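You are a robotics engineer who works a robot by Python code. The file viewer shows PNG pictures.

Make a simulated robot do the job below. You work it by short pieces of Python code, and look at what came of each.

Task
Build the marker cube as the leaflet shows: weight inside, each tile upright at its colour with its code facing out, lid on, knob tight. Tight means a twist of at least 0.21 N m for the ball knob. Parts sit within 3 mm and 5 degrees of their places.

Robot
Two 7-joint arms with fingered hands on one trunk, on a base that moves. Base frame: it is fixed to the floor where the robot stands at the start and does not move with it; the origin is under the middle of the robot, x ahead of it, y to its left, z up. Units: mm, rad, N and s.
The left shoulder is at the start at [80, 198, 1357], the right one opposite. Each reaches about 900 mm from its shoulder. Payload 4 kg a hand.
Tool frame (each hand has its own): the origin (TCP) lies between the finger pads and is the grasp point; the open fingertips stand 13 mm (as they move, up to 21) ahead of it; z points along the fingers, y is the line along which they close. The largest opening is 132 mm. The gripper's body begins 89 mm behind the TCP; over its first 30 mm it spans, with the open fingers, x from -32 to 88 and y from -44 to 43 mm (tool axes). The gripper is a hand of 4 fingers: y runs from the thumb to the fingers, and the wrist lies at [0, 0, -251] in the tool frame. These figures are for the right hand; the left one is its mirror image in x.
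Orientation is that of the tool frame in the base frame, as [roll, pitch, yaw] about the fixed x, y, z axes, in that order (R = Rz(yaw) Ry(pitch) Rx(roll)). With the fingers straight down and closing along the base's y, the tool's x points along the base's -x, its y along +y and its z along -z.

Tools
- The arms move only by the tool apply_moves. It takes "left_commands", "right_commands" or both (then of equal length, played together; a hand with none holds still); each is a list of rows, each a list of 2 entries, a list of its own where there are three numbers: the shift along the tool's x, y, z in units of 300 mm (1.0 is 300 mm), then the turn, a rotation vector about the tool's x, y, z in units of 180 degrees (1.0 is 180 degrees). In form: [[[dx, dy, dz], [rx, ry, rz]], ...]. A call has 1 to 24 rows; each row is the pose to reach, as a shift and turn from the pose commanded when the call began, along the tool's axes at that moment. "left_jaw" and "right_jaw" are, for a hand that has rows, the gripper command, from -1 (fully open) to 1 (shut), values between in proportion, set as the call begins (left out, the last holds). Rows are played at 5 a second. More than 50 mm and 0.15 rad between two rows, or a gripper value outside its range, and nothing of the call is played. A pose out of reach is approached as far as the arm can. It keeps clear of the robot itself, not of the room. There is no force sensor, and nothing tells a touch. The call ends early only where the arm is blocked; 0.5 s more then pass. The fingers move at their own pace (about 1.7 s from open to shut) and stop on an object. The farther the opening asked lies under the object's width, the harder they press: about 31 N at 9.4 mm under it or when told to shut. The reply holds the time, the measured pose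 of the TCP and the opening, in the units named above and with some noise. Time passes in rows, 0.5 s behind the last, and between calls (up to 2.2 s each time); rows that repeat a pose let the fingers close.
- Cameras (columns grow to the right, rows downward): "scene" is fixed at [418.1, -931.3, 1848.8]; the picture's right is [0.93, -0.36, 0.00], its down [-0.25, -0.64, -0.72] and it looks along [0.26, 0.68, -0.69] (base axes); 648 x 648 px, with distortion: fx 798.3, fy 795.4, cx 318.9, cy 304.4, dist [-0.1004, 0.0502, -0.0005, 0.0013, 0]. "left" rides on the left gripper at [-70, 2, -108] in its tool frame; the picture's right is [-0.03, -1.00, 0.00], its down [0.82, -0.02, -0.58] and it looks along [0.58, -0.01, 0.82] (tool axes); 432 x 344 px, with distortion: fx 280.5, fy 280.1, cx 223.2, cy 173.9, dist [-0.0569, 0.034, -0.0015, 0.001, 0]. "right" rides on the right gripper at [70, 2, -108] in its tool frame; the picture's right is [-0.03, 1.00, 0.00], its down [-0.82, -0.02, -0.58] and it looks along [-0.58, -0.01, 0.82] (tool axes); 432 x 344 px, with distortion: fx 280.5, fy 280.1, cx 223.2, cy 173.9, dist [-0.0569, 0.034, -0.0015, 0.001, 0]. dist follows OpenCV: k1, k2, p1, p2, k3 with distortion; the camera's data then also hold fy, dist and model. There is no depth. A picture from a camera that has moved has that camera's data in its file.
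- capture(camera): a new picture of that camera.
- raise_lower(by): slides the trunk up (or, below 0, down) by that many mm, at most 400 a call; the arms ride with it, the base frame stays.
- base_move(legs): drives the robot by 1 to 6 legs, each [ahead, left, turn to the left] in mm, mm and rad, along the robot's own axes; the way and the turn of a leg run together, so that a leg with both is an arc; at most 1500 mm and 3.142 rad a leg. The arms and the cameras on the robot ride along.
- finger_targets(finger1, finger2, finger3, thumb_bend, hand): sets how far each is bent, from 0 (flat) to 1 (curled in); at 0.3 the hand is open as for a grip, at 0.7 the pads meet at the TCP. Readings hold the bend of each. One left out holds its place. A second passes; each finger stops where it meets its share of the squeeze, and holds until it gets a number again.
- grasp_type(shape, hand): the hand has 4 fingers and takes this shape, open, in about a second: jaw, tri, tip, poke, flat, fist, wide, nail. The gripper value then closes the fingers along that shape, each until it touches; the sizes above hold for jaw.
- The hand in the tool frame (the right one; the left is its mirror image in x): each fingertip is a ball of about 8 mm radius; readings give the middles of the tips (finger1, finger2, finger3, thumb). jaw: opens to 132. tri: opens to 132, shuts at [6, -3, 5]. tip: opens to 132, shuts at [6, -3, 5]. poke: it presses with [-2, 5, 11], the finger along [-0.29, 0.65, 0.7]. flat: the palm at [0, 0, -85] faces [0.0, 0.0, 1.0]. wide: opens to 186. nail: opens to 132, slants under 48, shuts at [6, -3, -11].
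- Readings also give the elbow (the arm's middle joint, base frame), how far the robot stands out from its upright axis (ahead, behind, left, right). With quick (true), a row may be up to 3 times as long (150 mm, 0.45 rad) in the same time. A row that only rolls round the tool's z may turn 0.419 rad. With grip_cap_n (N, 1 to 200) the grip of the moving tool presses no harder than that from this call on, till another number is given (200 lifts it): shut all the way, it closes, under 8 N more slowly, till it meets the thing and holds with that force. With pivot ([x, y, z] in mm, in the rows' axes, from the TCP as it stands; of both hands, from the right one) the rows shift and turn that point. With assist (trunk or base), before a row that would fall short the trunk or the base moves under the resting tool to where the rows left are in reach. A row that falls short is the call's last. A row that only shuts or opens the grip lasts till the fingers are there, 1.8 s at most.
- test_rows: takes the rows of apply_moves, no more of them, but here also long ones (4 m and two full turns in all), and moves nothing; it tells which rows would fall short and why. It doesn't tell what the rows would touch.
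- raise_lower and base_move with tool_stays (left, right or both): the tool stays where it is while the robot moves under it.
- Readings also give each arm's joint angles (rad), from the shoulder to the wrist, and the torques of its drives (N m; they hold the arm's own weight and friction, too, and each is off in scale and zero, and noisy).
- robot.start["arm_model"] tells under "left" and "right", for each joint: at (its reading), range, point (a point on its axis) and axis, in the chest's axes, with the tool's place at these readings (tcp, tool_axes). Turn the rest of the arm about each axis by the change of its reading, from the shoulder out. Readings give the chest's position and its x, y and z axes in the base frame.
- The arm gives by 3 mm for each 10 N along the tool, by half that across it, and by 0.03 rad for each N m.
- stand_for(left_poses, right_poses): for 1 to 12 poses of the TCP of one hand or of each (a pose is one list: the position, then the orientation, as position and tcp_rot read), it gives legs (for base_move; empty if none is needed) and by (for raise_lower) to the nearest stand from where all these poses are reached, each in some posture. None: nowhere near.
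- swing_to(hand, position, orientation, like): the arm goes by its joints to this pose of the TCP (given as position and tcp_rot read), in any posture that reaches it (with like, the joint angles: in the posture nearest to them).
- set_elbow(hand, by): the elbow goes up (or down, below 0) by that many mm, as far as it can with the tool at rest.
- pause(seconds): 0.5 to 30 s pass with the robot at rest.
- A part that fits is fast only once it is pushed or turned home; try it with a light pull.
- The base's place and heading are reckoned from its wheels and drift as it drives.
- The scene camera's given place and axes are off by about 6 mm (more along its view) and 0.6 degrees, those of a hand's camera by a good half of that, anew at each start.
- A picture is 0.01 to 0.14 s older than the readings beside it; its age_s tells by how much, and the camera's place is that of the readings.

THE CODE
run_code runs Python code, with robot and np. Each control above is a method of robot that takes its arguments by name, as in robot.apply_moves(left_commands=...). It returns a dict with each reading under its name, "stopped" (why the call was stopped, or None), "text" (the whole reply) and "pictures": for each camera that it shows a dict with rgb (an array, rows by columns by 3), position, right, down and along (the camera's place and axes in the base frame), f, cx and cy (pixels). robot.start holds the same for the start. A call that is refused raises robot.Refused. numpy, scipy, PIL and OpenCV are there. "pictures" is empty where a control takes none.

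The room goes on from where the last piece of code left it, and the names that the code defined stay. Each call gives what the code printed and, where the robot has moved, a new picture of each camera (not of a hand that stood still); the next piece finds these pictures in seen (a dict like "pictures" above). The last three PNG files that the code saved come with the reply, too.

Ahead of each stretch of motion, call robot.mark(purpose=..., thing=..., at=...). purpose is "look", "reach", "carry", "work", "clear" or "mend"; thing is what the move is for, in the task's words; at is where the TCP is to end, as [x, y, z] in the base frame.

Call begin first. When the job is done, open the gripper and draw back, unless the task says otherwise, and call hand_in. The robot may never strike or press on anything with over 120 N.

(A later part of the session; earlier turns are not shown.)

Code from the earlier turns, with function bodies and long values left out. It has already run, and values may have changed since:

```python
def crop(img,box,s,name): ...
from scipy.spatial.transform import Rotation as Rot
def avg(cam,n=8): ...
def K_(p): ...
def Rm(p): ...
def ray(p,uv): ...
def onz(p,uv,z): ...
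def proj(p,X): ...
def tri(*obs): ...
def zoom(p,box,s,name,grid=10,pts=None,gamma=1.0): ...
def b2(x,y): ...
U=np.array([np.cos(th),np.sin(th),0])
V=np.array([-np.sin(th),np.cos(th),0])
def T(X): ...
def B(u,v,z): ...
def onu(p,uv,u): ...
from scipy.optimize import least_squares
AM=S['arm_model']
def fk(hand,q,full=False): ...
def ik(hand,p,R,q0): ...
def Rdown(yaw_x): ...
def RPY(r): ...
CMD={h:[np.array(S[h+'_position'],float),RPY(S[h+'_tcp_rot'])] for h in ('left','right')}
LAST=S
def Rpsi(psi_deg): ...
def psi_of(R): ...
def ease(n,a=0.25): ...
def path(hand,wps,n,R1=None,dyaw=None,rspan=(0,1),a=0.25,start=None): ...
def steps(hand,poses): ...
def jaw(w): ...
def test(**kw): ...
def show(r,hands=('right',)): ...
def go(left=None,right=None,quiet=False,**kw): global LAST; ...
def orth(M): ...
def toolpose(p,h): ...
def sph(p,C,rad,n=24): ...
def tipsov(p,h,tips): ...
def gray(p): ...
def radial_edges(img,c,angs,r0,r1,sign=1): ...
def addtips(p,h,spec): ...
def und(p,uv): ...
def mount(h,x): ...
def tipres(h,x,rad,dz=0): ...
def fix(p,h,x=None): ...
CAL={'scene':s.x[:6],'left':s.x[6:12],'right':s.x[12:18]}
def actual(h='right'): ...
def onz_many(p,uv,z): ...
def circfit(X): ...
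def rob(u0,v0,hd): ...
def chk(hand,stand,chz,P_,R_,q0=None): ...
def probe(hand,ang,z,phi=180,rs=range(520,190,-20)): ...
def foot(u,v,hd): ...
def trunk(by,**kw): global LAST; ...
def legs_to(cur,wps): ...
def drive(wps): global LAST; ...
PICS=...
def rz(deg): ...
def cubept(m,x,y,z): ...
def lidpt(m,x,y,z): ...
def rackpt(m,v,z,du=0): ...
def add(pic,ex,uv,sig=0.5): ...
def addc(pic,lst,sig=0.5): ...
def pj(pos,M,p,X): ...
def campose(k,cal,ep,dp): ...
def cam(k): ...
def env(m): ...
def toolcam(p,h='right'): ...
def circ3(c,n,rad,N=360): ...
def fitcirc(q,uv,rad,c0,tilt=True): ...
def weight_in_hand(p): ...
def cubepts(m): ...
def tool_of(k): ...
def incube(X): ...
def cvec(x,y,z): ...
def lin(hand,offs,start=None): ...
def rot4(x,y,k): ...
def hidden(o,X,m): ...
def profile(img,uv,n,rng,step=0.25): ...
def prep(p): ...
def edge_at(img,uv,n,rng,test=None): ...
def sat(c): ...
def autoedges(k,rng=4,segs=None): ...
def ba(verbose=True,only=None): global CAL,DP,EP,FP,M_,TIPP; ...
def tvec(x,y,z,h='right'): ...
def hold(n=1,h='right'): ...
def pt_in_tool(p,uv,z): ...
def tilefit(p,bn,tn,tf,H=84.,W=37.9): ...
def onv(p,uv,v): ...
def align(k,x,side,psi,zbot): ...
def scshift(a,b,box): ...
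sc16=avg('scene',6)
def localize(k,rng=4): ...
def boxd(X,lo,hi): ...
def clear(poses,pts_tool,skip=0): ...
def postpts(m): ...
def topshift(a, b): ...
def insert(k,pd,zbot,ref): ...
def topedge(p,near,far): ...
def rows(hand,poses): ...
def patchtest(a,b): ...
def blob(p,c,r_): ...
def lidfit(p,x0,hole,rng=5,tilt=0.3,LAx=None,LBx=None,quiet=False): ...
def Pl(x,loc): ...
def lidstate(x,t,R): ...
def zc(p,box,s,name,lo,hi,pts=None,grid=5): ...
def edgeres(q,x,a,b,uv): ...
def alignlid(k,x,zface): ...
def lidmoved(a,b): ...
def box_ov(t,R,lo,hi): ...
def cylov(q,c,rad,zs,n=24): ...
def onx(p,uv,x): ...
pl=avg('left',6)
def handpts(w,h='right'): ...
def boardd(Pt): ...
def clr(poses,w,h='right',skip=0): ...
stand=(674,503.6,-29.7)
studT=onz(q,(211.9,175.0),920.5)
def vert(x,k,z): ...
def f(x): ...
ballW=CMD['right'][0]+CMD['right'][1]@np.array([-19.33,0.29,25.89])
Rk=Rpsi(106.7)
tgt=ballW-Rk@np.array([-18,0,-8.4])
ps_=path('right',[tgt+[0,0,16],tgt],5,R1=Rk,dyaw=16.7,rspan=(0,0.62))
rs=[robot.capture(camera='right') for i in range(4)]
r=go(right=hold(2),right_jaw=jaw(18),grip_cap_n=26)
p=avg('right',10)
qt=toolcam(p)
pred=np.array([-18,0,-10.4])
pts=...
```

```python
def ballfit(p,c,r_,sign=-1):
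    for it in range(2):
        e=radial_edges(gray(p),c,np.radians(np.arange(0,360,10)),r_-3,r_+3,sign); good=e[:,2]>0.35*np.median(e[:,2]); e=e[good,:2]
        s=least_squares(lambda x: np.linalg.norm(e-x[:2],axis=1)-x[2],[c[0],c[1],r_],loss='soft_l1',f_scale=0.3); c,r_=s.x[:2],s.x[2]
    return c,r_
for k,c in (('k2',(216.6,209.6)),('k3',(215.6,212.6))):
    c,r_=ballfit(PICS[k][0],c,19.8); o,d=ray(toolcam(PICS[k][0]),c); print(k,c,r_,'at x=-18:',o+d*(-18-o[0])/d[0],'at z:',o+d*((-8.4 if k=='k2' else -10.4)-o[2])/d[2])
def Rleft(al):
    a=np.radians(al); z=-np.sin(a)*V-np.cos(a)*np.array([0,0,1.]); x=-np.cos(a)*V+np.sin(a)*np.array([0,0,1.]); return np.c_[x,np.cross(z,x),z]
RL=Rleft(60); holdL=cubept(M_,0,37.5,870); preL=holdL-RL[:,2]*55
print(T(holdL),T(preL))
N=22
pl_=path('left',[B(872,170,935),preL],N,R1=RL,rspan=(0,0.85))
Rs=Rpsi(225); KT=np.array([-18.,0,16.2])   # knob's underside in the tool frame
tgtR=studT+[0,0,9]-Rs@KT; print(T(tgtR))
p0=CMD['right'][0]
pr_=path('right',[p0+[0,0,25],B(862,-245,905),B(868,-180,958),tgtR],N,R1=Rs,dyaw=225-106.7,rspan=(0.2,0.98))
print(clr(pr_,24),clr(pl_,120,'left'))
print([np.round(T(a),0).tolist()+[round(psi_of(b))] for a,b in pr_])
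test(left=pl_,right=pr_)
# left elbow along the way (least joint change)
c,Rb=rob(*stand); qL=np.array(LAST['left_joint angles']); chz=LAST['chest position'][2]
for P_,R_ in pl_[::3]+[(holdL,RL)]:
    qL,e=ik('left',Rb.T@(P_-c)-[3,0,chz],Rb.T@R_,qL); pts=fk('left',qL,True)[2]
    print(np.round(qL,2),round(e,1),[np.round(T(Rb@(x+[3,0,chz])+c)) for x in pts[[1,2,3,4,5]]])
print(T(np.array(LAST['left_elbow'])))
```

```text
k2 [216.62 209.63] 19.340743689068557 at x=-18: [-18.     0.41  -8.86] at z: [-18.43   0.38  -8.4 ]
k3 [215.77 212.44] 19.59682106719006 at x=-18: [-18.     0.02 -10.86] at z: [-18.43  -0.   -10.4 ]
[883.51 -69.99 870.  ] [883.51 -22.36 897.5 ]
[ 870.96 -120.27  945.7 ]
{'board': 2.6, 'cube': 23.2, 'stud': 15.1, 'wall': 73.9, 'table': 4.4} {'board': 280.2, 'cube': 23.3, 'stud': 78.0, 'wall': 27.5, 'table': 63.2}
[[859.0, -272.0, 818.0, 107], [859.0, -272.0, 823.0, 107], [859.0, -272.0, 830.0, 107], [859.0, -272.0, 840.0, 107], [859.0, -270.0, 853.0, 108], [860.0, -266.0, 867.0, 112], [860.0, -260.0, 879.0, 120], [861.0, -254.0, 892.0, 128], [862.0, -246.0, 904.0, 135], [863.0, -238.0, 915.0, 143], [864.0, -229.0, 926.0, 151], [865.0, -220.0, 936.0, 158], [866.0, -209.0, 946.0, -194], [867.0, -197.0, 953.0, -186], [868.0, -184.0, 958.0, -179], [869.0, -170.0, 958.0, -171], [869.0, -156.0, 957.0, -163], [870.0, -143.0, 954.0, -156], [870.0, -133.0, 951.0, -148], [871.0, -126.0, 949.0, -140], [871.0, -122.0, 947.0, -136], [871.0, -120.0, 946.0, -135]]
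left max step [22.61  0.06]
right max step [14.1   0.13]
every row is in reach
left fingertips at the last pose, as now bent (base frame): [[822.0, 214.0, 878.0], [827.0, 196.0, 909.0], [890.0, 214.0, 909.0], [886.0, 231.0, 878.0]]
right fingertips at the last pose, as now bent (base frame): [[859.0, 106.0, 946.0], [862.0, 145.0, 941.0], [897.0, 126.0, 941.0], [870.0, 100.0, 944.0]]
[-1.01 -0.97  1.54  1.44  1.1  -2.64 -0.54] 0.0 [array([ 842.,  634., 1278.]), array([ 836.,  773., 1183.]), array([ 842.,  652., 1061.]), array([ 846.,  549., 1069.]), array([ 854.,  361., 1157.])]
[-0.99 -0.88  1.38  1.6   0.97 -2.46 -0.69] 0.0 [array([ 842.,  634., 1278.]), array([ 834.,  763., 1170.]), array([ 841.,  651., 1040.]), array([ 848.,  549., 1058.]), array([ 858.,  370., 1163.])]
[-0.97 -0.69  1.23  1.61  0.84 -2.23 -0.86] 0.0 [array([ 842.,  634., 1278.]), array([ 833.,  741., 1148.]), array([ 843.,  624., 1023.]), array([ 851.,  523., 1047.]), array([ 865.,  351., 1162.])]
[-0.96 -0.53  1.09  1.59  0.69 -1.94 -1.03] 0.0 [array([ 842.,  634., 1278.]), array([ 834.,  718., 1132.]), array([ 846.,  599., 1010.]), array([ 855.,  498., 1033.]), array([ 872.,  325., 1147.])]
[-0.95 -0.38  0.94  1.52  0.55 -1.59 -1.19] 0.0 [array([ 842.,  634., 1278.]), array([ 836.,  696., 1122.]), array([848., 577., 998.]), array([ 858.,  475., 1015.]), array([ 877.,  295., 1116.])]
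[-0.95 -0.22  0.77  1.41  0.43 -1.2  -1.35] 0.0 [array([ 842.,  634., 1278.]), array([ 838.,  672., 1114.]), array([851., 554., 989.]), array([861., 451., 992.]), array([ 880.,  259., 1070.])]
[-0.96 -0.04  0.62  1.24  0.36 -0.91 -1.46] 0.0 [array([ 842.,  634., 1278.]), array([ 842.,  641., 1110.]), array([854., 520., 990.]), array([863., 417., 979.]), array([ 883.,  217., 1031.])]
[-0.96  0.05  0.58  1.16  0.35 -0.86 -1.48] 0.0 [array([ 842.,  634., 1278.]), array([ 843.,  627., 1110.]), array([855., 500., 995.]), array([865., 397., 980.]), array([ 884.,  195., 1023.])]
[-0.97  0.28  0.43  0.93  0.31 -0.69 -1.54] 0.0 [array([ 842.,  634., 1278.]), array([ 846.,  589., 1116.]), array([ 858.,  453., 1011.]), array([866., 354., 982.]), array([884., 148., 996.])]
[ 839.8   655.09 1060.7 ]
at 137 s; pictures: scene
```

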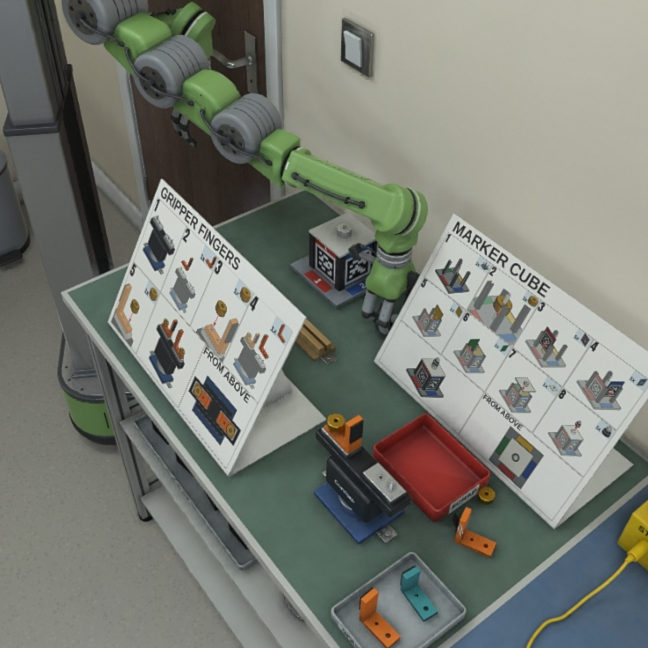

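```python
for up in (70,90,105):
    st=(CMD['left'][0]+[0,0,up],CMD['left'][1]); pl_=path('left',[B(868,170,975),preL],18,R1=RL,rspan=(0,0.85),start=st)
    qL=np.array(LAST['left_joint angles']); chz=LAST['chest position'][2]+up; print('up',up)
    for P_,R_ in pl_[::3]+[pl_[-1],(holdL,RL)]:
        qL,e=ik('left',Rb.T@(P_-c)-[3,0,chz],Rb.T@R_,qL); pts=fk('left',qL,True)[2]
        print(np.round(qL,2),round(e,1),[np.round(T(Rb@(x+[3,0,chz])+c)) for x in pts[[3,4,5]]])
print(np.array(AM['left']['range']))
# door handle: scene picture against the earlier left-camera pictures
zoom(PICS['sc'][0],(150,0,330,130),6,'a.png'); zoom(pl,(300,0,432,130),6,'b.png',gamma=0.7)
```

```text
up 70
[-1.01 -0.96  1.52  1.45  1.09 -2.63 -0.55] 0.0 [array([ 842.,  652., 1129.]), array([ 846.,  549., 1138.]), array([ 854.,  361., 1226.])]
[-0.99 -0.81  1.29  1.6   0.88 -2.33 -0.78] 0.0 [array([ 842.,  645., 1100.]), array([ 848.,  542., 1117.]), array([ 859.,  362., 1219.])]
[-0.98 -0.59  1.11  1.57  0.69 -1.97 -1.  ] 0.0 [array([ 844.,  614., 1080.]), array([ 852.,  511., 1097.]), array([ 866.,  331., 1199.])]
[-0.96 -0.4   0.93  1.48  0.52 -1.56 -1.2 ] 0.0 [array([ 847.,  585., 1066.]), array([ 856.,  482., 1075.]), array([ 872.,  294., 1163.])]
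[-0.96 -0.21  0.71  1.32  0.38 -1.04 -1.41] 0.0 [array([ 850.,  558., 1053.]), array([ 859.,  455., 1042.]), array([ 878.,  254., 1092.])]
[-0.96  0.03  0.5   1.08  0.32 -0.67 -1.57] 0.0 [array([ 854.,  514., 1054.]), array([ 863.,  415., 1022.]), array([ 882.,  209., 1032.])]
[-0.96  0.1   0.46  1.02  0.32 -0.62 -1.59] 0.0 [array([ 855.,  499., 1057.]), array([ 864.,  402., 1022.]), array([ 884.,  195., 1023.])]
[-0.97  0.38  0.27  0.76  0.31 -0.43 -1.69] 0.0 [array([ 859.,  442., 1080.]), array([ 866.,  352., 1029.]), array([884., 148., 996.])]
up 90
[-1.01 -0.96  1.52  1.45  1.09 -2.63 -0.55] 0.0 [array([ 842.,  652., 1149.]), array([ 846.,  549., 1158.]), array([ 854.,  361., 1246.])]
[-0.99 -0.81  1.29  1.6   0.88 -2.32 -0.79] 0.0 [array([ 842.,  646., 1119.]), array([ 848.,  543., 1135.]), array([ 859.,  362., 1236.])]
[-0.98 -0.6   1.08  1.57  0.66 -1.92 -1.03] 0.0 [array([ 844.,  618., 1097.]), array([ 852.,  515., 1110.]), array([ 866.,  332., 1206.])]
[-0.96 -0.41  0.89  1.47  0.49 -1.48 -1.24] 0.0 [array([ 846.,  593., 1081.]), array([ 855.,  489., 1083.]), array([ 872.,  297., 1159.])]
[-0.96 -0.2   0.67  1.29  0.36 -0.96 -1.44] 0.0 [array([ 849.,  562., 1069.]), array([ 859.,  460., 1051.]), array([ 878.,  256., 1088.])]
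[-0.96  0.05  0.46  1.04  0.32 -0.6  -1.61] 0.0 [array([ 854.,  512., 1072.]), array([ 863.,  416., 1034.]), array([ 882.,  209., 1031.])]
[-0.96  0.12  0.42  0.97  0.32 -0.55 -1.63] 0.0 [array([ 855.,  497., 1076.]), array([ 864.,  402., 1035.]), array([ 884.,  195., 1023.])]
[-0.97  0.44  0.2   0.69  0.34 -0.34 -1.77] 0.0 [array([ 859.,  435., 1103.]), array([ 867.,  349., 1045.]), array([884., 148., 996.])]
up 105
[-1.01 -0.96  1.52  1.45  1.09 -2.63 -0.55] 0.0 [array([ 842.,  652., 1163.]), array([ 846.,  549., 1172.]), array([ 854.,  361., 1260.])]
[-0.99 -0.8   1.27  1.6   0.86 -2.3  -0.8 ] 0.0 [array([ 842.,  647., 1133.]), array([ 848.,  544., 1147.]), array([ 859.,  362., 1246.])]
[-0.98 -0.6   1.06  1.56  0.64 -1.88 -1.05] 0.0 [array([ 843.,  622., 1110.]), array([ 851.,  519., 1120.]), array([ 865.,  333., 1210.])]
[-0.96 -0.42  0.86  1.45  0.47 -1.42 -1.26] 0.0 [array([ 846.,  598., 1093.]), array([ 855.,  494., 1090.]), array([ 872.,  298., 1157.])]
[-0.96 -0.2   0.64  1.26  0.35 -0.9  -1.47] 0.0 [array([ 849.,  564., 1081.]), array([ 859.,  463., 1058.]), array([ 878.,  258., 1086.])]
[-0.96  0.07  0.43  1.01  0.32 -0.54 -1.64] 0.0 [array([ 854.,  510., 1085.]), array([ 863.,  416., 1043.]), array([ 882.,  209., 1031.])]
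[-0.96  0.15  0.38  0.93  0.32 -0.5  -1.67] 0.0 [array([ 856.,  494., 1090.]), array([ 864.,  401., 1044.]), array([ 884.,  195., 1023.])]
[-0.97  0.5   0.13  0.64  0.39 -0.27 -1.85] 0.0 [array([ 860.,  427., 1120.]), array([ 867.,  345., 1057.]), array([884., 148., 996.])]
[[-1.87  1.87]
 [-1.15  2.16]
 [-0.45  1.66]
 [ 0.03  2.57]
 [-2.86  2.86]
 [-2.86  2.86]
 [-3.    3.  ]]
at 137 s; pictures: a.png, b.png
```

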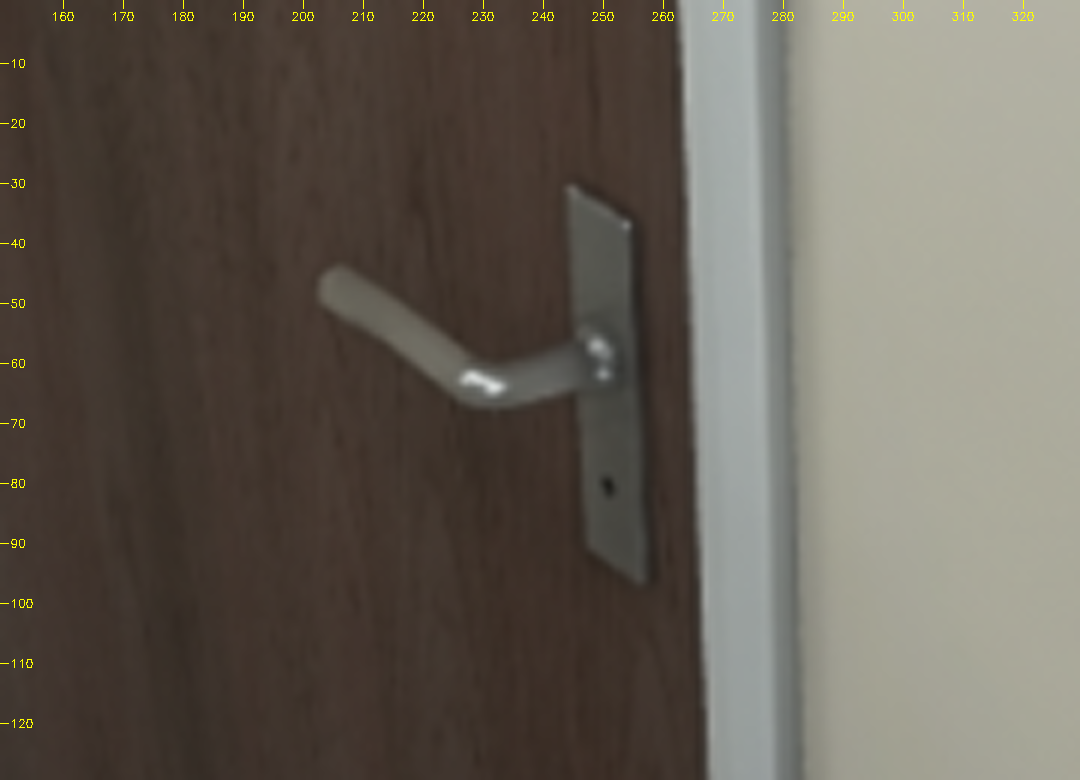

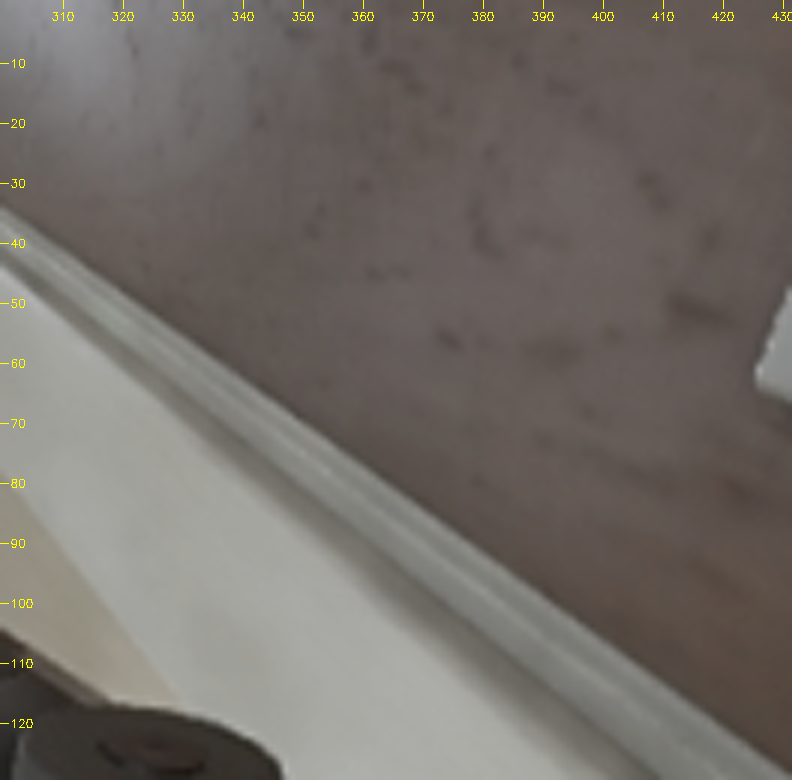

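```python
robot.mark(purpose='carry',thing='knob',at=(studT-Rs@KT).tolist())
r=trunk(85)
p=avg('right',10); PICS['k4']=(p,'right',2); qt=toolcam(p)
c_,r_=ballfit(p,(215.8,212.4),19.6); print(c_,r_)
zoom(p,(160,130,280,250),8,'a.png',gamma=0.55)
```

```text
left T [851.92 359.69 988.2 ] err [-0.22 -0.39 -1.38] rot err deg [ 0.11 -0.26 -0.07] psi -91.4 w 50.1
   q [-1.011, -0.981, 1.553, 1.422, 1.107, -2.651, -0.534] tau [0.09, 2.39, 10.39, 4.78, 0.15, -0.08, 0.06]
   tips [[-17.8, 33.1, 5.1], [17.8, 33.2, 5.4], [18.1, -32.9, 5.1], [-18.7, -33.2, 5.4]] bend [0.55, 0.55, 0.55, 0.55]
right T [ 858.05 -272.97  901.3 ] err [-0.97 -1.18  0.59] rot err deg [ 0.14  0.2  -0.13] psi 106.6 w 20.2
   q [0.693, 0.984, -0.005, 0.539, 2.559, 1.84, 1.065] tau [-1.59, 19.48, 10.55, 6.74, -0.41, 0.03, -0.04]
   tips [[17.9, 4.5, -0.5], [-17.7, 19.9, 5.2], [-17.3, -20.3, 5.3], [17.4, -10.0, 2.4]] bend [0.73, 0.63, 0.63, 0.66]
t 138.3 chest [512.6, 665.4, 1360.9] base [512.1, 667.1, -0.244] stopped None
[215.58 212.02] 19.607263396250865
at 138 s; pictures: scene, right, left, a.png
```

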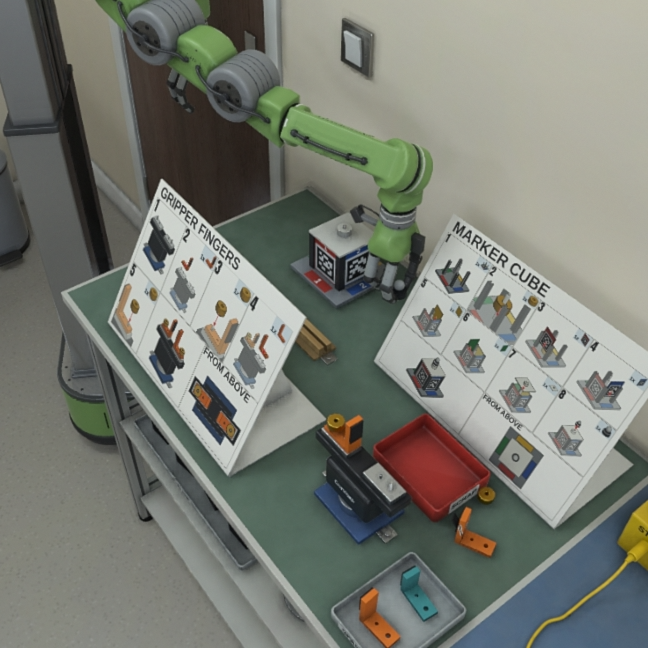

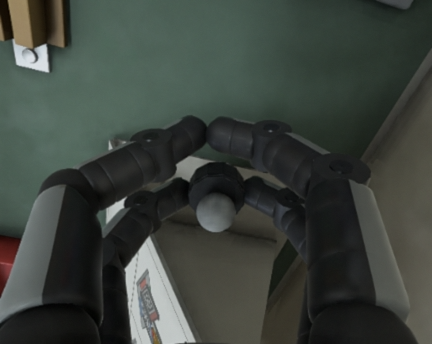

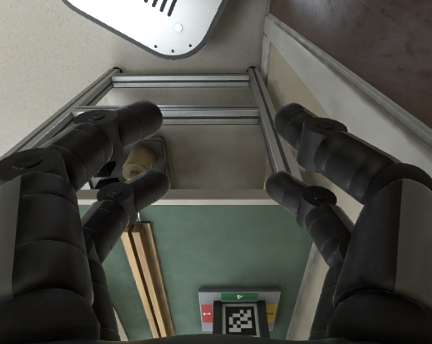

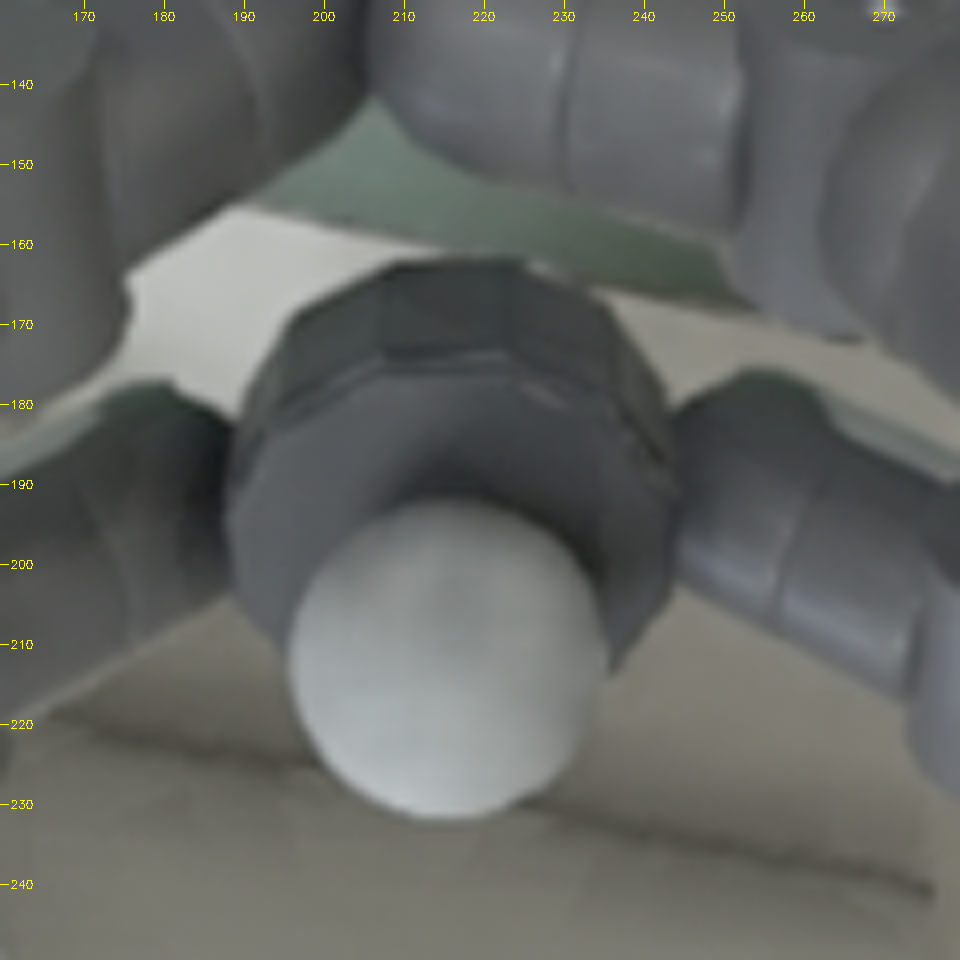

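```python
N=19
pl_=path('left',[B(868,170,970),preL],N,R1=RL,rspan=(0,0.85))
pr_=path('right',[B(862,-240,930),B(867,-180,954),tgtR],N,R1=Rs,dyaw=225-106.7,rspan=(0.06,1.0))
print(clr(pr_,24),clr(pl_,120,'left'))
print([np.round(T(a),0).tolist()+[round(psi_of(b))] for a,b in pr_])
test(left=pl_,right=pr_)
def hh(PR,PL,wr,wl):
    from scipy.spatial.distance import cdist
    return round(min(cdist(handpts(wr)@b.T+a,handpts(wl,'left')@d.T+c_).min() for (a,b),(c_,d) in zip(PR,PL)),1)
print('hand to hand',hh(pr_,pl_,24,120))
full=pl_+[(holdL,RL)]; test(left=full,right=pr_+[pr_[-1]])
for psi in (225,180,135,90,60):
    R_=Rpsi(psi); print(psi,hh([(studT-[0,0,8]-R_@KT,R_)],[(holdL,RL)],24,96),hh([(studT-[0,0,8]+[0,0,16],R_)],[(holdL,RL)],30,96))
```

```text
{'board': 10.8, 'cube': 34.4, 'stud': 14.4, 'wall': 73.9, 'table': 89.0} {'board': 280.2, 'cube': 23.3, 'stud': 78.0, 'wall': 27.5, 'table': 63.2}
[[859.0, -270.0, 902.0, 107], [859.0, -268.0, 905.0, 108], [860.0, -263.0, 910.0, 114], [860.0, -256.0, 917.0, 121], [861.0, -248.0, 925.0, 128], [862.0, -239.0, 931.0, 136], [863.0, -229.0, 937.0, 143], [864.0, -219.0, 942.0, 151], [865.0, -209.0, 947.0, 158], [866.0, -198.0, 951.0, -195], [866.0, -187.0, 954.0, -187], [867.0, -176.0, 954.0, -180], [868.0, -164.0, 954.0, -173], [869.0, -153.0, 953.0, -165], [870.0, -142.0, 952.0, -158], [870.0, -133.0, 950.0, -150], [871.0, -126.0, 948.0, -143], [871.0, -122.0, 946.0, -137], [871.0, -120.0, 946.0, -135]]
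left max step [26.67  0.07]
right max step [11.36  0.13]
every row is in reach
left fingertips at the last pose, as now bent (base frame): [[822.0, 214.0, 878.0], [827.0, 197.0, 909.0], [891.0, 214.0, 909.0], [886.0, 232.0, 878.0]]
right fingertips at the last pose, as now bent (base frame): [[857.0, 106.0, 946.0], [862.0, 145.0, 941.0], [897.0, 125.0, 941.0], [870.0, 99.0, 945.0]]
hand to hand 60.7
left max step [55.    0.07]
right max step [11.36  0.13]
every row is in reach
left fingertips at the last pose, as now bent (base frame): [[835.0, 168.0, 850.0], [840.0, 151.0, 882.0], [904.0, 168.0, 882.0], [899.0, 186.0, 851.0]]
right fingertips at the last pose, as now bent (base frame): [[857.0, 106.0, 946.0], [862.0, 145.0, 941.0], [897.0, 125.0, 941.0], [870.0, 99.0, 945.0]]
225 32.7 31.1
180 29.0 35.5
135 26.2 31.1
90 35.3 33.3
60 30.5 30.0
at 138 s; pictures: scene
```

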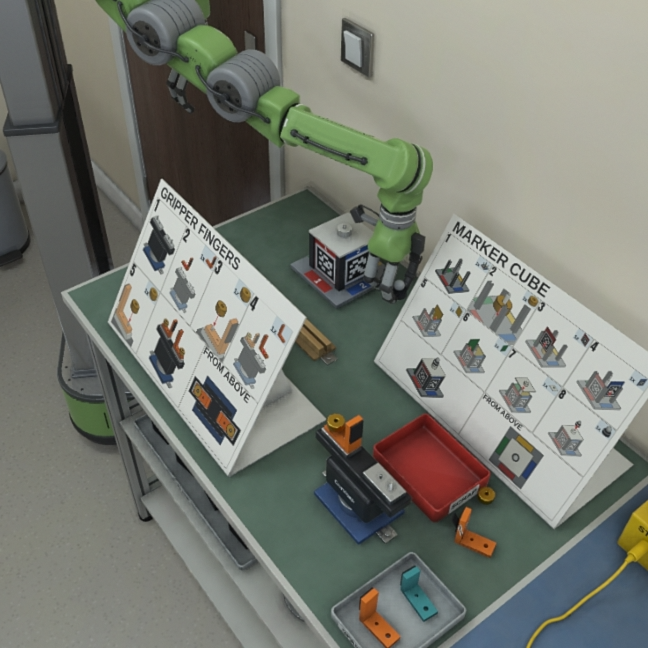

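```python
robot.mark(purpose='carry',thing='knob',at=(studT-Rs@KT).tolist())
r=go(left=pl_,right=pr_,left_jaw=jaw(118))
print('left elbow',T(np.array(r['left_elbow'])))
```

```text
left T [883.34 -21.85 896.4 ] err [-0.17  0.51 -1.1 ] rot err deg [ 0.1  -0.11 -0.3 ] psi -90.5 w 116.8
   q [-0.955, 0.14, 0.367, 1.044, 0.333, -0.593, -1.634] tau [0.07, 12.97, 10.81, 5.88, 0.14, 0.92, 0.0]
   tips [[-18.3, 67.1, 4.6], [17.5, 66.9, 5.3], [17.5, -66.3, 5.1], [-17.9, -66.8, 4.9]] bend [0.34, 0.34, 0.34, 0.35]
right T [ 869.38 -121.8   945.1 ] err [-1.59 -1.52 -0.6 ] rot err deg [ 0.1   0.18 -0.22] psi -135.2 w 20.3
   q [0.555, 0.044, 0.963, 0.895, 2.201, 2.442, -1.222] tau [-1.6, 13.42, 10.5, 6.67, -0.31, -0.09, 0.01]
   tips [[17.9, 4.5, -0.5], [-17.7, 19.9, 5.2], [-17.3, -20.3, 5.3], [17.4, -10.0, 2.4]] bend [0.73, 0.63, 0.63, 0.66]
t 143.4 chest [512.7, 665.2, 1360.9] base [512.1, 667.1, -0.244] stopped None
left elbow [ 851.77  499.24 1068.3 ]
at 143 s; pictures: scene, right, left
```

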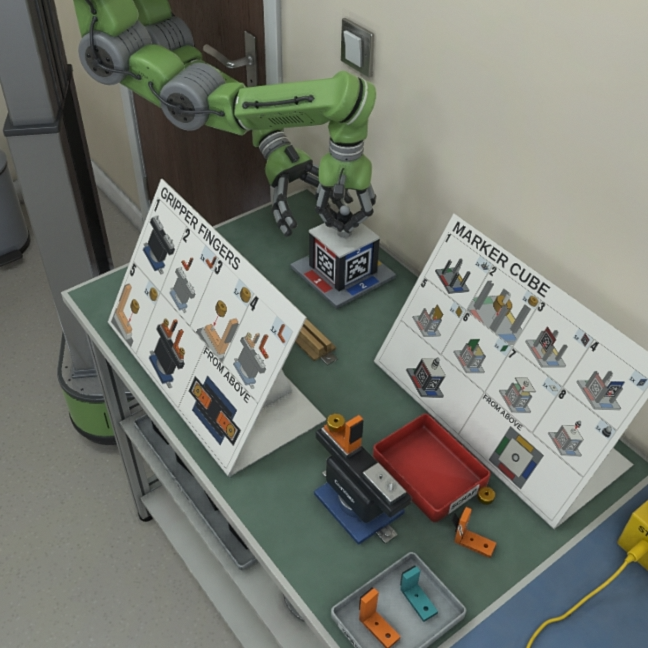

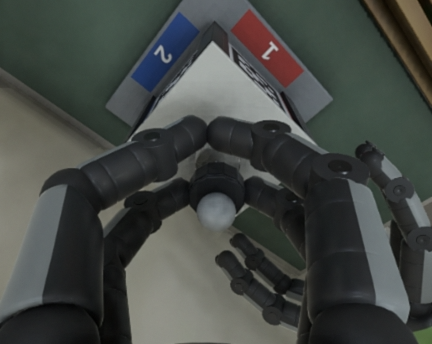

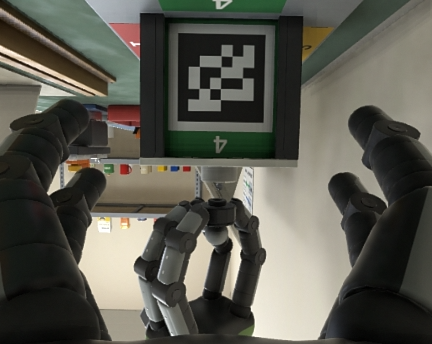

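```python
pL=avg('left',12); pR=avg('right',12); PICS['k5']=(pR,'right',2); PICS['kl5']=(pL,'left',2)
zoom(pL,(180,150,260,255),10,'a.png',gamma=0.65)
localize('k5'); 
try: localize('kl5')
except Exception as e: print('left loc',e)
q=cam('k5'); t_,R_=tool_of('k5'); print('tool',T(t_),psi_of(R_),'knob underside',T(t_+R_@KT))
cs=[cubept(M_,sx*48.2,sy*48.2,898.3) for sx in(-1,1) for sy in (-1,1)]+[cubept(M_,sx*74.6,sy*74.6,810.4) for sx in(-1,1) for sy in (-1,1)]
pts=np.vstack([proj(q,np.array(cs)),cylov(q,studT,14,[912.2],16),cylov(q,studT,3,[920.5],8)])
zoom(pR,(90,0,345,245),4,'b.png',pts=pts,gamma=0.7)
qL=cam('kl5'); tl,Rl=tool_of('kl5'); print('left tool',T(tl),np.degrees(Rot.from_matrix(Rl@RL.T).as_rotvec()))
cs=[cubept(M_,sx*48.2,48.2,z) for sx in(-1,1) for z in (894.5,898.3,810.4)]+[studT]
zoom(pL,(120,0,320,255),4,'c.png',pts=proj(qL,np.array(cs)),gamma=0.7)
```

```text
k5 edges 54 median err px 0.06 dp [-0.92  0.75  0.67  0.11  0.14 -0.17]
numpy/_core/fromnumeric.py:3860: RuntimeWarning: Mean of empty slice.
  return _methods._mean(a, axis=axis, dtype=dtype,
numpy/_core/_methods.py:144: RuntimeWarning: invalid value encountered in scalar divide
  ret = ret.dtype.type(ret / rcount)
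kl5 edges 0 median err px nan dp [0. 0. 0. 0. 0. 0.]
tool [ 869.98 -120.41  944.69] -135.19396336460485 knob underside [ 882.7  -107.69  928.48]
left tool [882.5  -22.66 898.4 ] [ 0.1  -0.13 -0.3 ]
at 143 s; pictures: a.png, b.png, c.png
```

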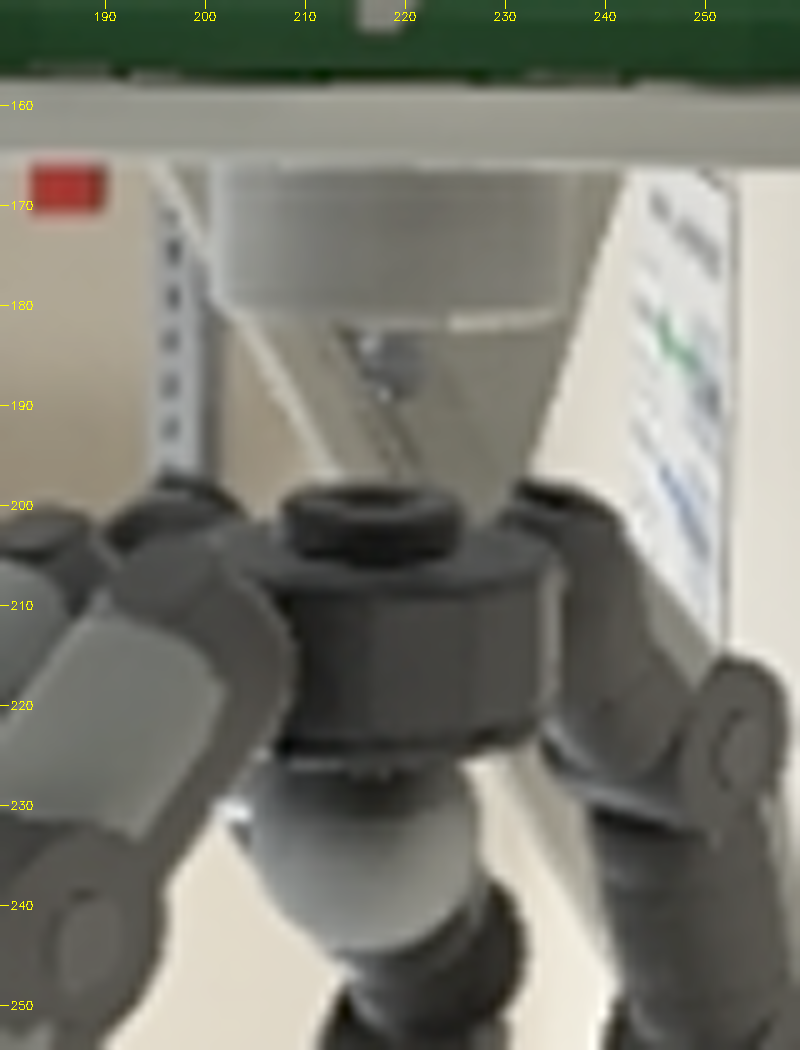

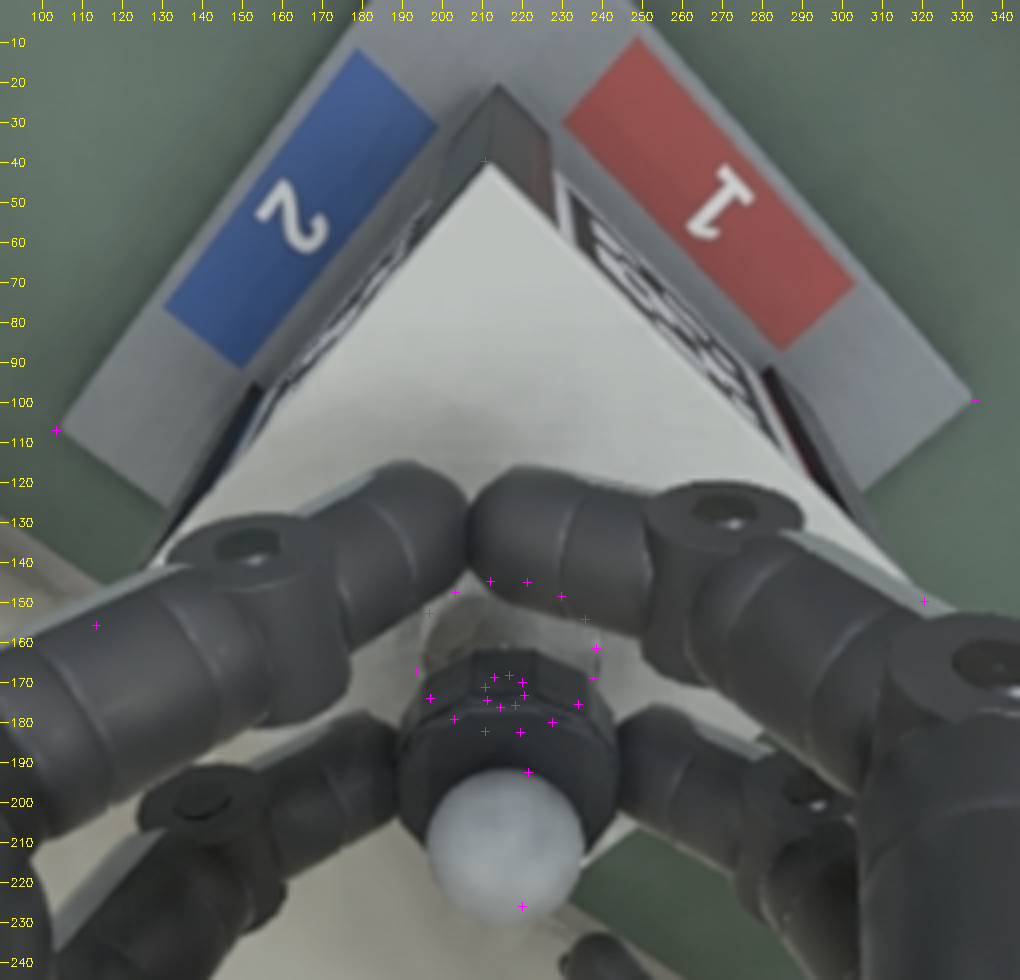

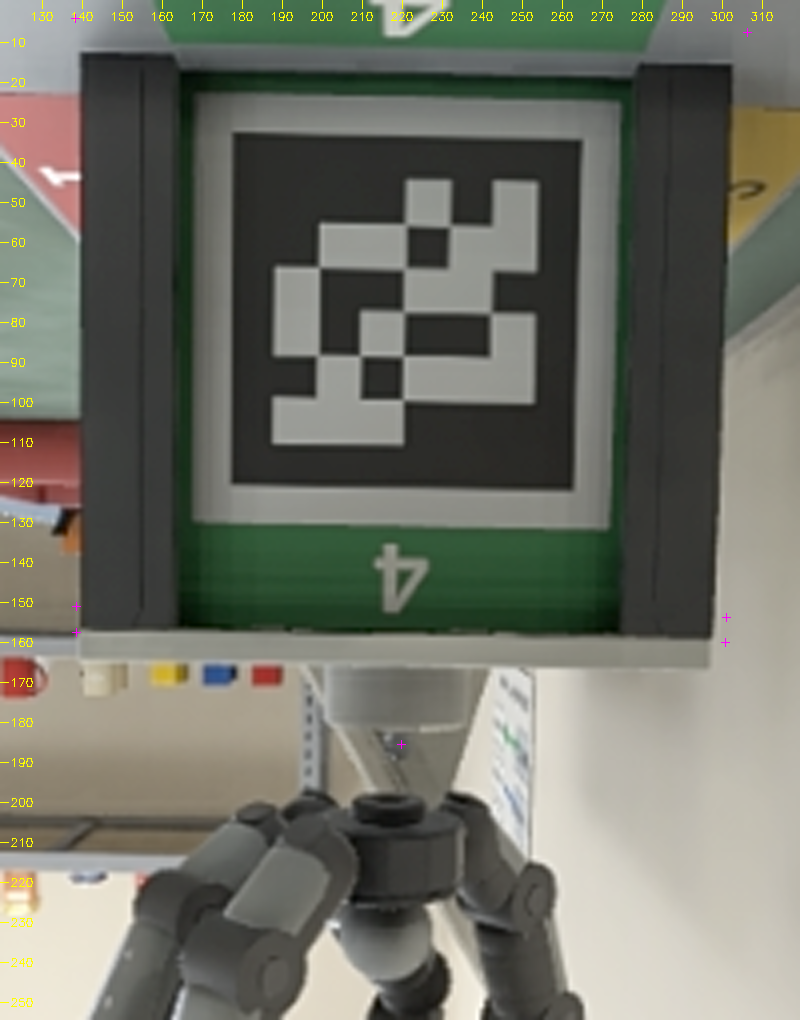

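```python
r=LAST; tl=np.array(r['left_position']); Rl=RPY(r['left_tcp_rot']); tipsW=np.array(r['left_fingertips'])@Rl.T+tl
print(np.round([T(x) for x in tipsW],1))
pts=np.vstack([sph(q,t,8,10) for t in tipsW]); zoom(pR,(200,120,432,320),5,'a.png',pts=pts,gamma=0.7)
qt=toolcam(pL,'left'); pts=np.vstack([sph(qt,np.array(t),8,10) for t in r['left_fingertips']]); zoom(pL,(0,60,432,260),3,'b.png',pts=pts,gamma=0.6)
print(CAL)
print('ball now',ballfit(pR,(215.6,212),19.6))
# left camera from the cube's corners
X=np.array([cubept(M_,-48.2,48.2,898.3),cubept(M_,48.2,48.2,898.3),cubept(M_,-47.8,47.8,894.5),cubept(M_,47.8,47.8,894.5),cubept(M_,-47.8,47.8,810.4),cubept(M_,47.8,47.8,810.4)])
uv=np.array([(139.4,163.7),(297.2,166.3),(139.4,156.8),(297.8,159.0),(139.6,12.6),(302.3,15.4)])
def movecam(q0,x):
    q_=dict(q0); Rr=Rot.from_rotvec(x[3:]/1000).as_matrix(); q_['position']=np.array(q0['position'])+x[:3]
    for k in('right','down','along'): q_[k]=Rr@np.array(q0[k])
    return q_
s=least_squares(lambda x: np.r_[(proj(movecam(qL,x),X)-uv).ravel()/0.4,x[:3]/5,x[3:]/6],np.zeros(6)); print(T(s.x[:3]),s.x[3:],np.round(s.fun[:12]*0.4,1))
qL2=movecam(qL,s.x)
for nm,u_ in (('stud top',(218.3,189.3)),('hub',(216.8,200.2)),('ball',(215.7,233.0))): print(nm,T(onv(qL2,u_,-107.5)))
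Xb,e=tri((qL2,(215.7,233.0)),(q,(215.6,212.0))); print(T(Xb),e,R_.T@(Xb-t_))
```

```text
[[816.3 -16.3 878.1]
 [816.3 -34.9 908.7]
 [949.5 -35.4 909.1]
 [950.2 -17.5 878.6]]
{'scene': array([ 0.26, -1.67,  3.56, -6.12, -8.8 ,  5.58]), 'left': array([ 0.07, -1.91, -0.85,  4.74, -3.  , -0.48]), 'right': array([ 6.1 ,  3.84, -2.54, -3.73, -3.45, -0.2 ])}
ball now (array([215.88, 211.63]), np.float64(19.550697323331825))
[ 1.24  2.88 -4.19] [-4.39 -1.34 -2.53] [-0.5 -0.6  0.9 -0.7  0.3  0.  -0.3  0.3 -0.5  0.2  0.2  0.6]
stud top [ 883.28 -107.5   920.68]
hub [ 882.23 -107.5   929.35]
ball [ 881.71 -107.5   955.9 ]
[ 881.82 -108.61  956.36] [0.17, 0.17] [-16.71   0.07 -11.69]
at 143 s; pictures: a.png, b.png
```

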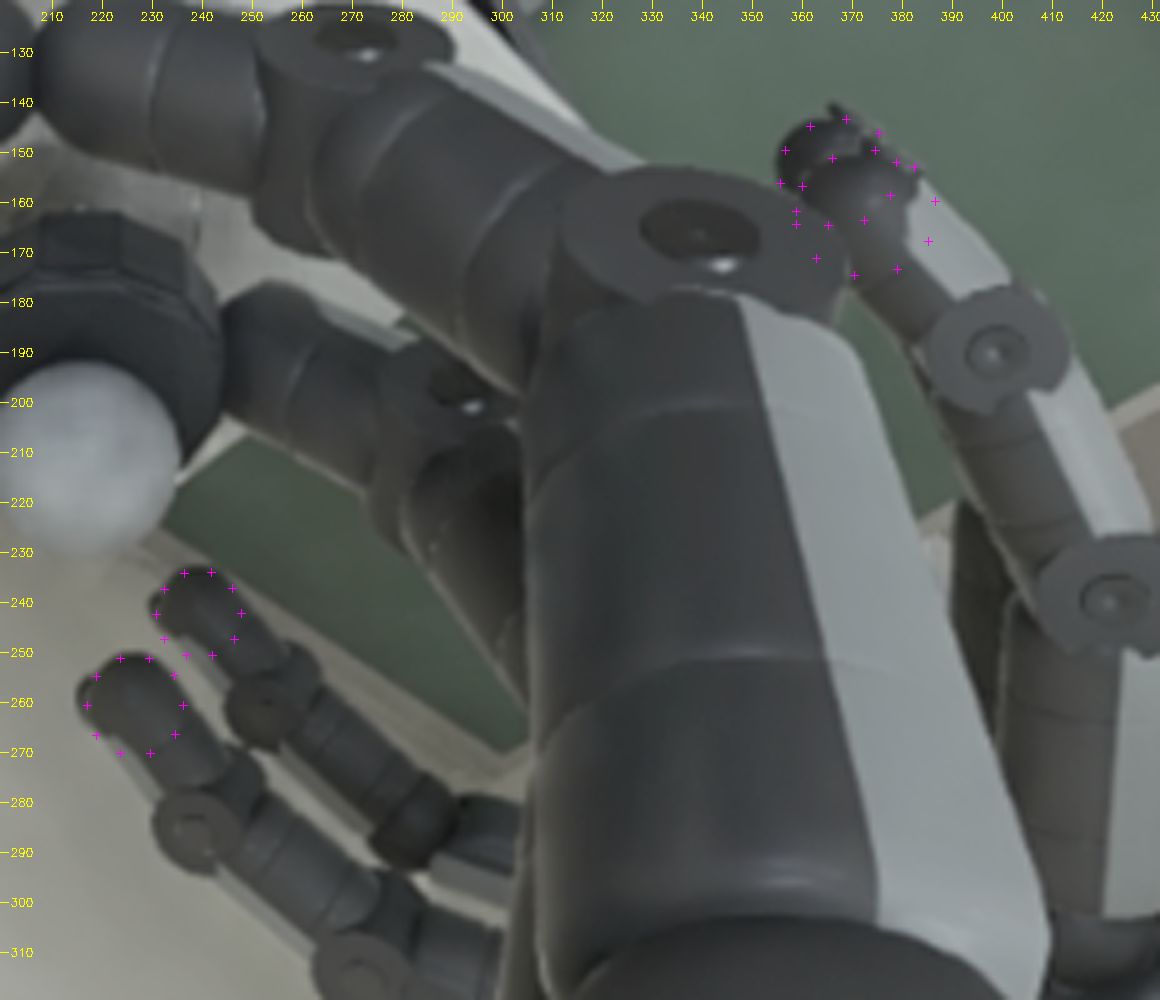

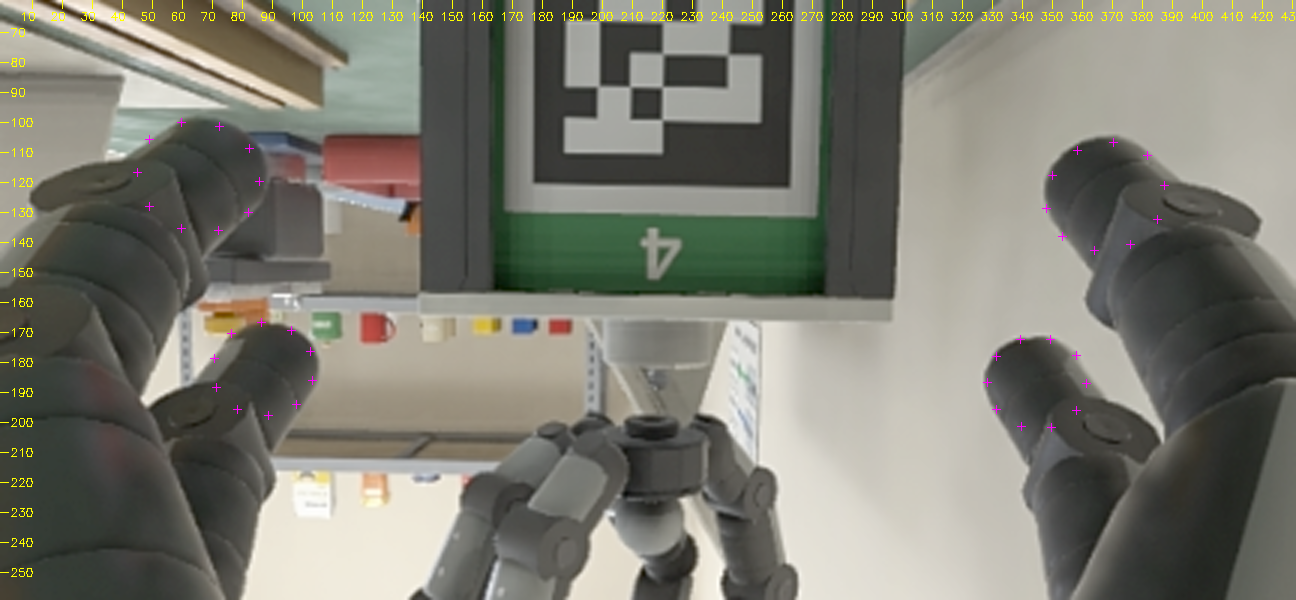

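```python
pl_=path('left',[holdL],6)
tg=CMD['right'][0]+1.1*U+0.2*V+[0,0,-6.3]
pr_=path('right',[tg],6)
test(left=pl_,right=pr_)
robot.mark(purpose='reach',thing='marker cube',at=holdL.tolist())
r=go(left=pl_,right=pr_)
if not r['stopped']:
    robot.mark(purpose='work',thing='marker cube',at=holdL.tolist())
    r=go(left=hold(2,'left'),left_jaw=jaw(84),grip_cap_n=16)
    show(r,('right',))
```

```text
left max step [11.64  0.  ]
right max step [1.35 0.  ]
every row is in reach
left fingertips at the last pose, as now bent (base frame): [[803.0, 159.0, 850.0], [807.0, 142.0, 882.0], [936.0, 177.0, 882.0], [932.0, 195.0, 851.0]]
right fingertips at the last pose, as now bent (base frame): [[859.0, 106.0, 939.0], [863.0, 145.0, 934.0], [898.0, 126.0, 934.0], [871.0, 99.0, 937.0]]
left T [881.59 -70.59 868.6 ] err [-1.92 -0.6  -1.4 ] rot err deg [ 0.22 -0.11 -0.31] psi -90.6 w 116.8
   q [-0.967, 0.431, 0.187, 0.752, 0.344, -0.384, -1.758] tau [0.2, 14.91, 11.49, 6.05, 0.1, 0.76, 0.06]
   tips [[-18.3, 67.1, 4.6], [17.5, 66.9, 5.3], [17.5, -66.3, 5.1], [-17.9, -66.8, 4.9]] bend [0.34, 0.34, 0.34, 0.35]
right T [ 871.69 -119.12  940.1 ] err [-0.38  0.95  0.7 ] rot err deg [ 0.1   0.18 -0.22] psi -135.2 w 21.4
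   q [0.55, 0.044, 0.942, 0.904, 2.215, 2.421, -1.201] tau [-1.94, 13.02, 10.66, 6.71, -0.39, -0.01, -0.01]
   tips [[18.1, 5.6, 0.2], [-17.7, 19.9, 5.2], [-17.3, -20.3, 5.3], [17.4, -10.4, 0.8]] bend [0.73, 0.63, 0.63, 0.65]
t 145.2 chest [513.2, 663.8, 1361.4] base [512.1, 667.1, -0.244] stopped None
left T [881.12 -70.77 868.6 ] err [-2.39 -0.78 -1.4 ] rot err deg [ 0.02 -0.04 -0.28] psi -90.4 w 86.5
   q [-0.967, 0.431, 0.187, 0.752, 0.344, -0.386, -1.756] tau [1.55, 14.84, 11.42, 6.03, 0.02, 0.77, -0.09]
   tips [[-18.1, 52.4, 5.3], [18.0, 48.2, 5.8], [18.0, -50.7, 5.0], [-17.9, -54.8, 5.8]] bend [0.43, 0.46, 0.44, 0.45]
t 147.1 chest [512.9, 663.6, 1361.4] base [512.1, 667.1, -0.244] stopped None
right T [ 871.47 -119.17  940.1 ] err [-0.6   0.91  0.7 ] rot err deg [ 0.02  0.03 -0.28] psi -135.3 w 21.4
   q [0.55, 0.045, 0.942, 0.904, 2.215, 2.421, -1.201] tau [-1.62, 13.38, 10.4, 6.61, -0.33, -0.11, 0.02]
   tips [[18.1, 5.6, 0.2], [-17.7, 19.9, 5.2], [-17.3, -20.3, 5.3], [18.1, -11.5, 1.8]] bend [0.73, 0.63, 0.63, 0.65]
t 147.1 chest [512.9, 663.6, 1361.4] base [512.1, 667.1, -0.244] stopped None
at 147 s; pictures: scene, right, left
```

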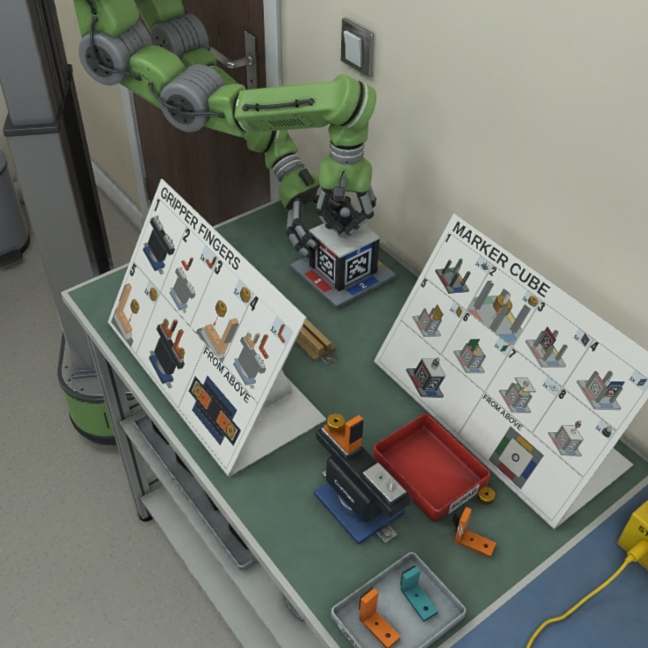

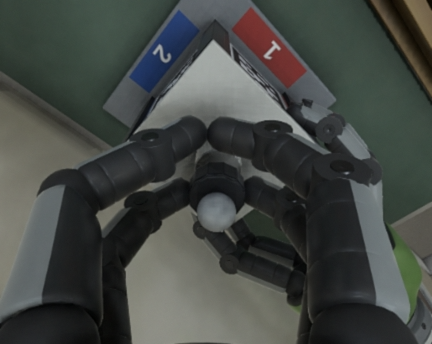

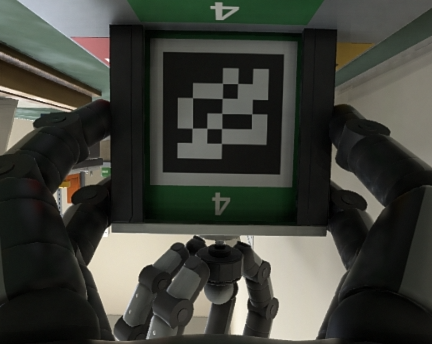

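```python
pL=avg('left',12); pR=avg('right',12); PICS['k6']=(pR,'right',2); PICS['kl6']=(pL,'left',2)
zoom(pL,(185,218,260,310),11,'a.png',gamma=0.6)
localize('k6'); q=cam('k6'); t_,R_=tool_of('k6'); print('tool',T(t_),psi_of(R_))
t5,R5=tool_of('k5'); hubT=R5.T@(B(882.55,-107.75,929.2)-t5); print('hub in tool',hubT,'hub now',T(t_+R_@hubT))
print('ball',ballfit(pR,(215.6,212),19.6))
cs=[cubept(M_,sx*48.2,sy*48.2,898.3) for sx in(-1,1) for sy in (-1,1)]+[cubept(M_,sx*74.6,sy*74.6,810.4) for sx in(-1,1) for sy in (-1,1)]
pts=np.vstack([proj(q,np.array(cs)),cylov(q,studT,14,[912.2],16)])
zoom(pR,(90,0,345,245),4,'b.png',pts=pts,gamma=0.7)
print(scshift(sc16,avg('scene',8),(322,293,352,312)))
```

```text
k6 edges 54 median err px 0.04 dp [ 0.08 -0.33 -0.04 -0.05 -0.05  0.24]
tool [ 871.51 -119.49  938.2 ] -135.28790473935658
hub in tool [-17.86   0.06  15.48] hub now [ 884.12 -106.86  922.7 ]
ball (array([216.03, 211.81]), np.float64(19.718052045698432))
(array([-0.18,  0.05], dtype=float32), 0.993)
at 147 s; pictures: a.png, b.png
```

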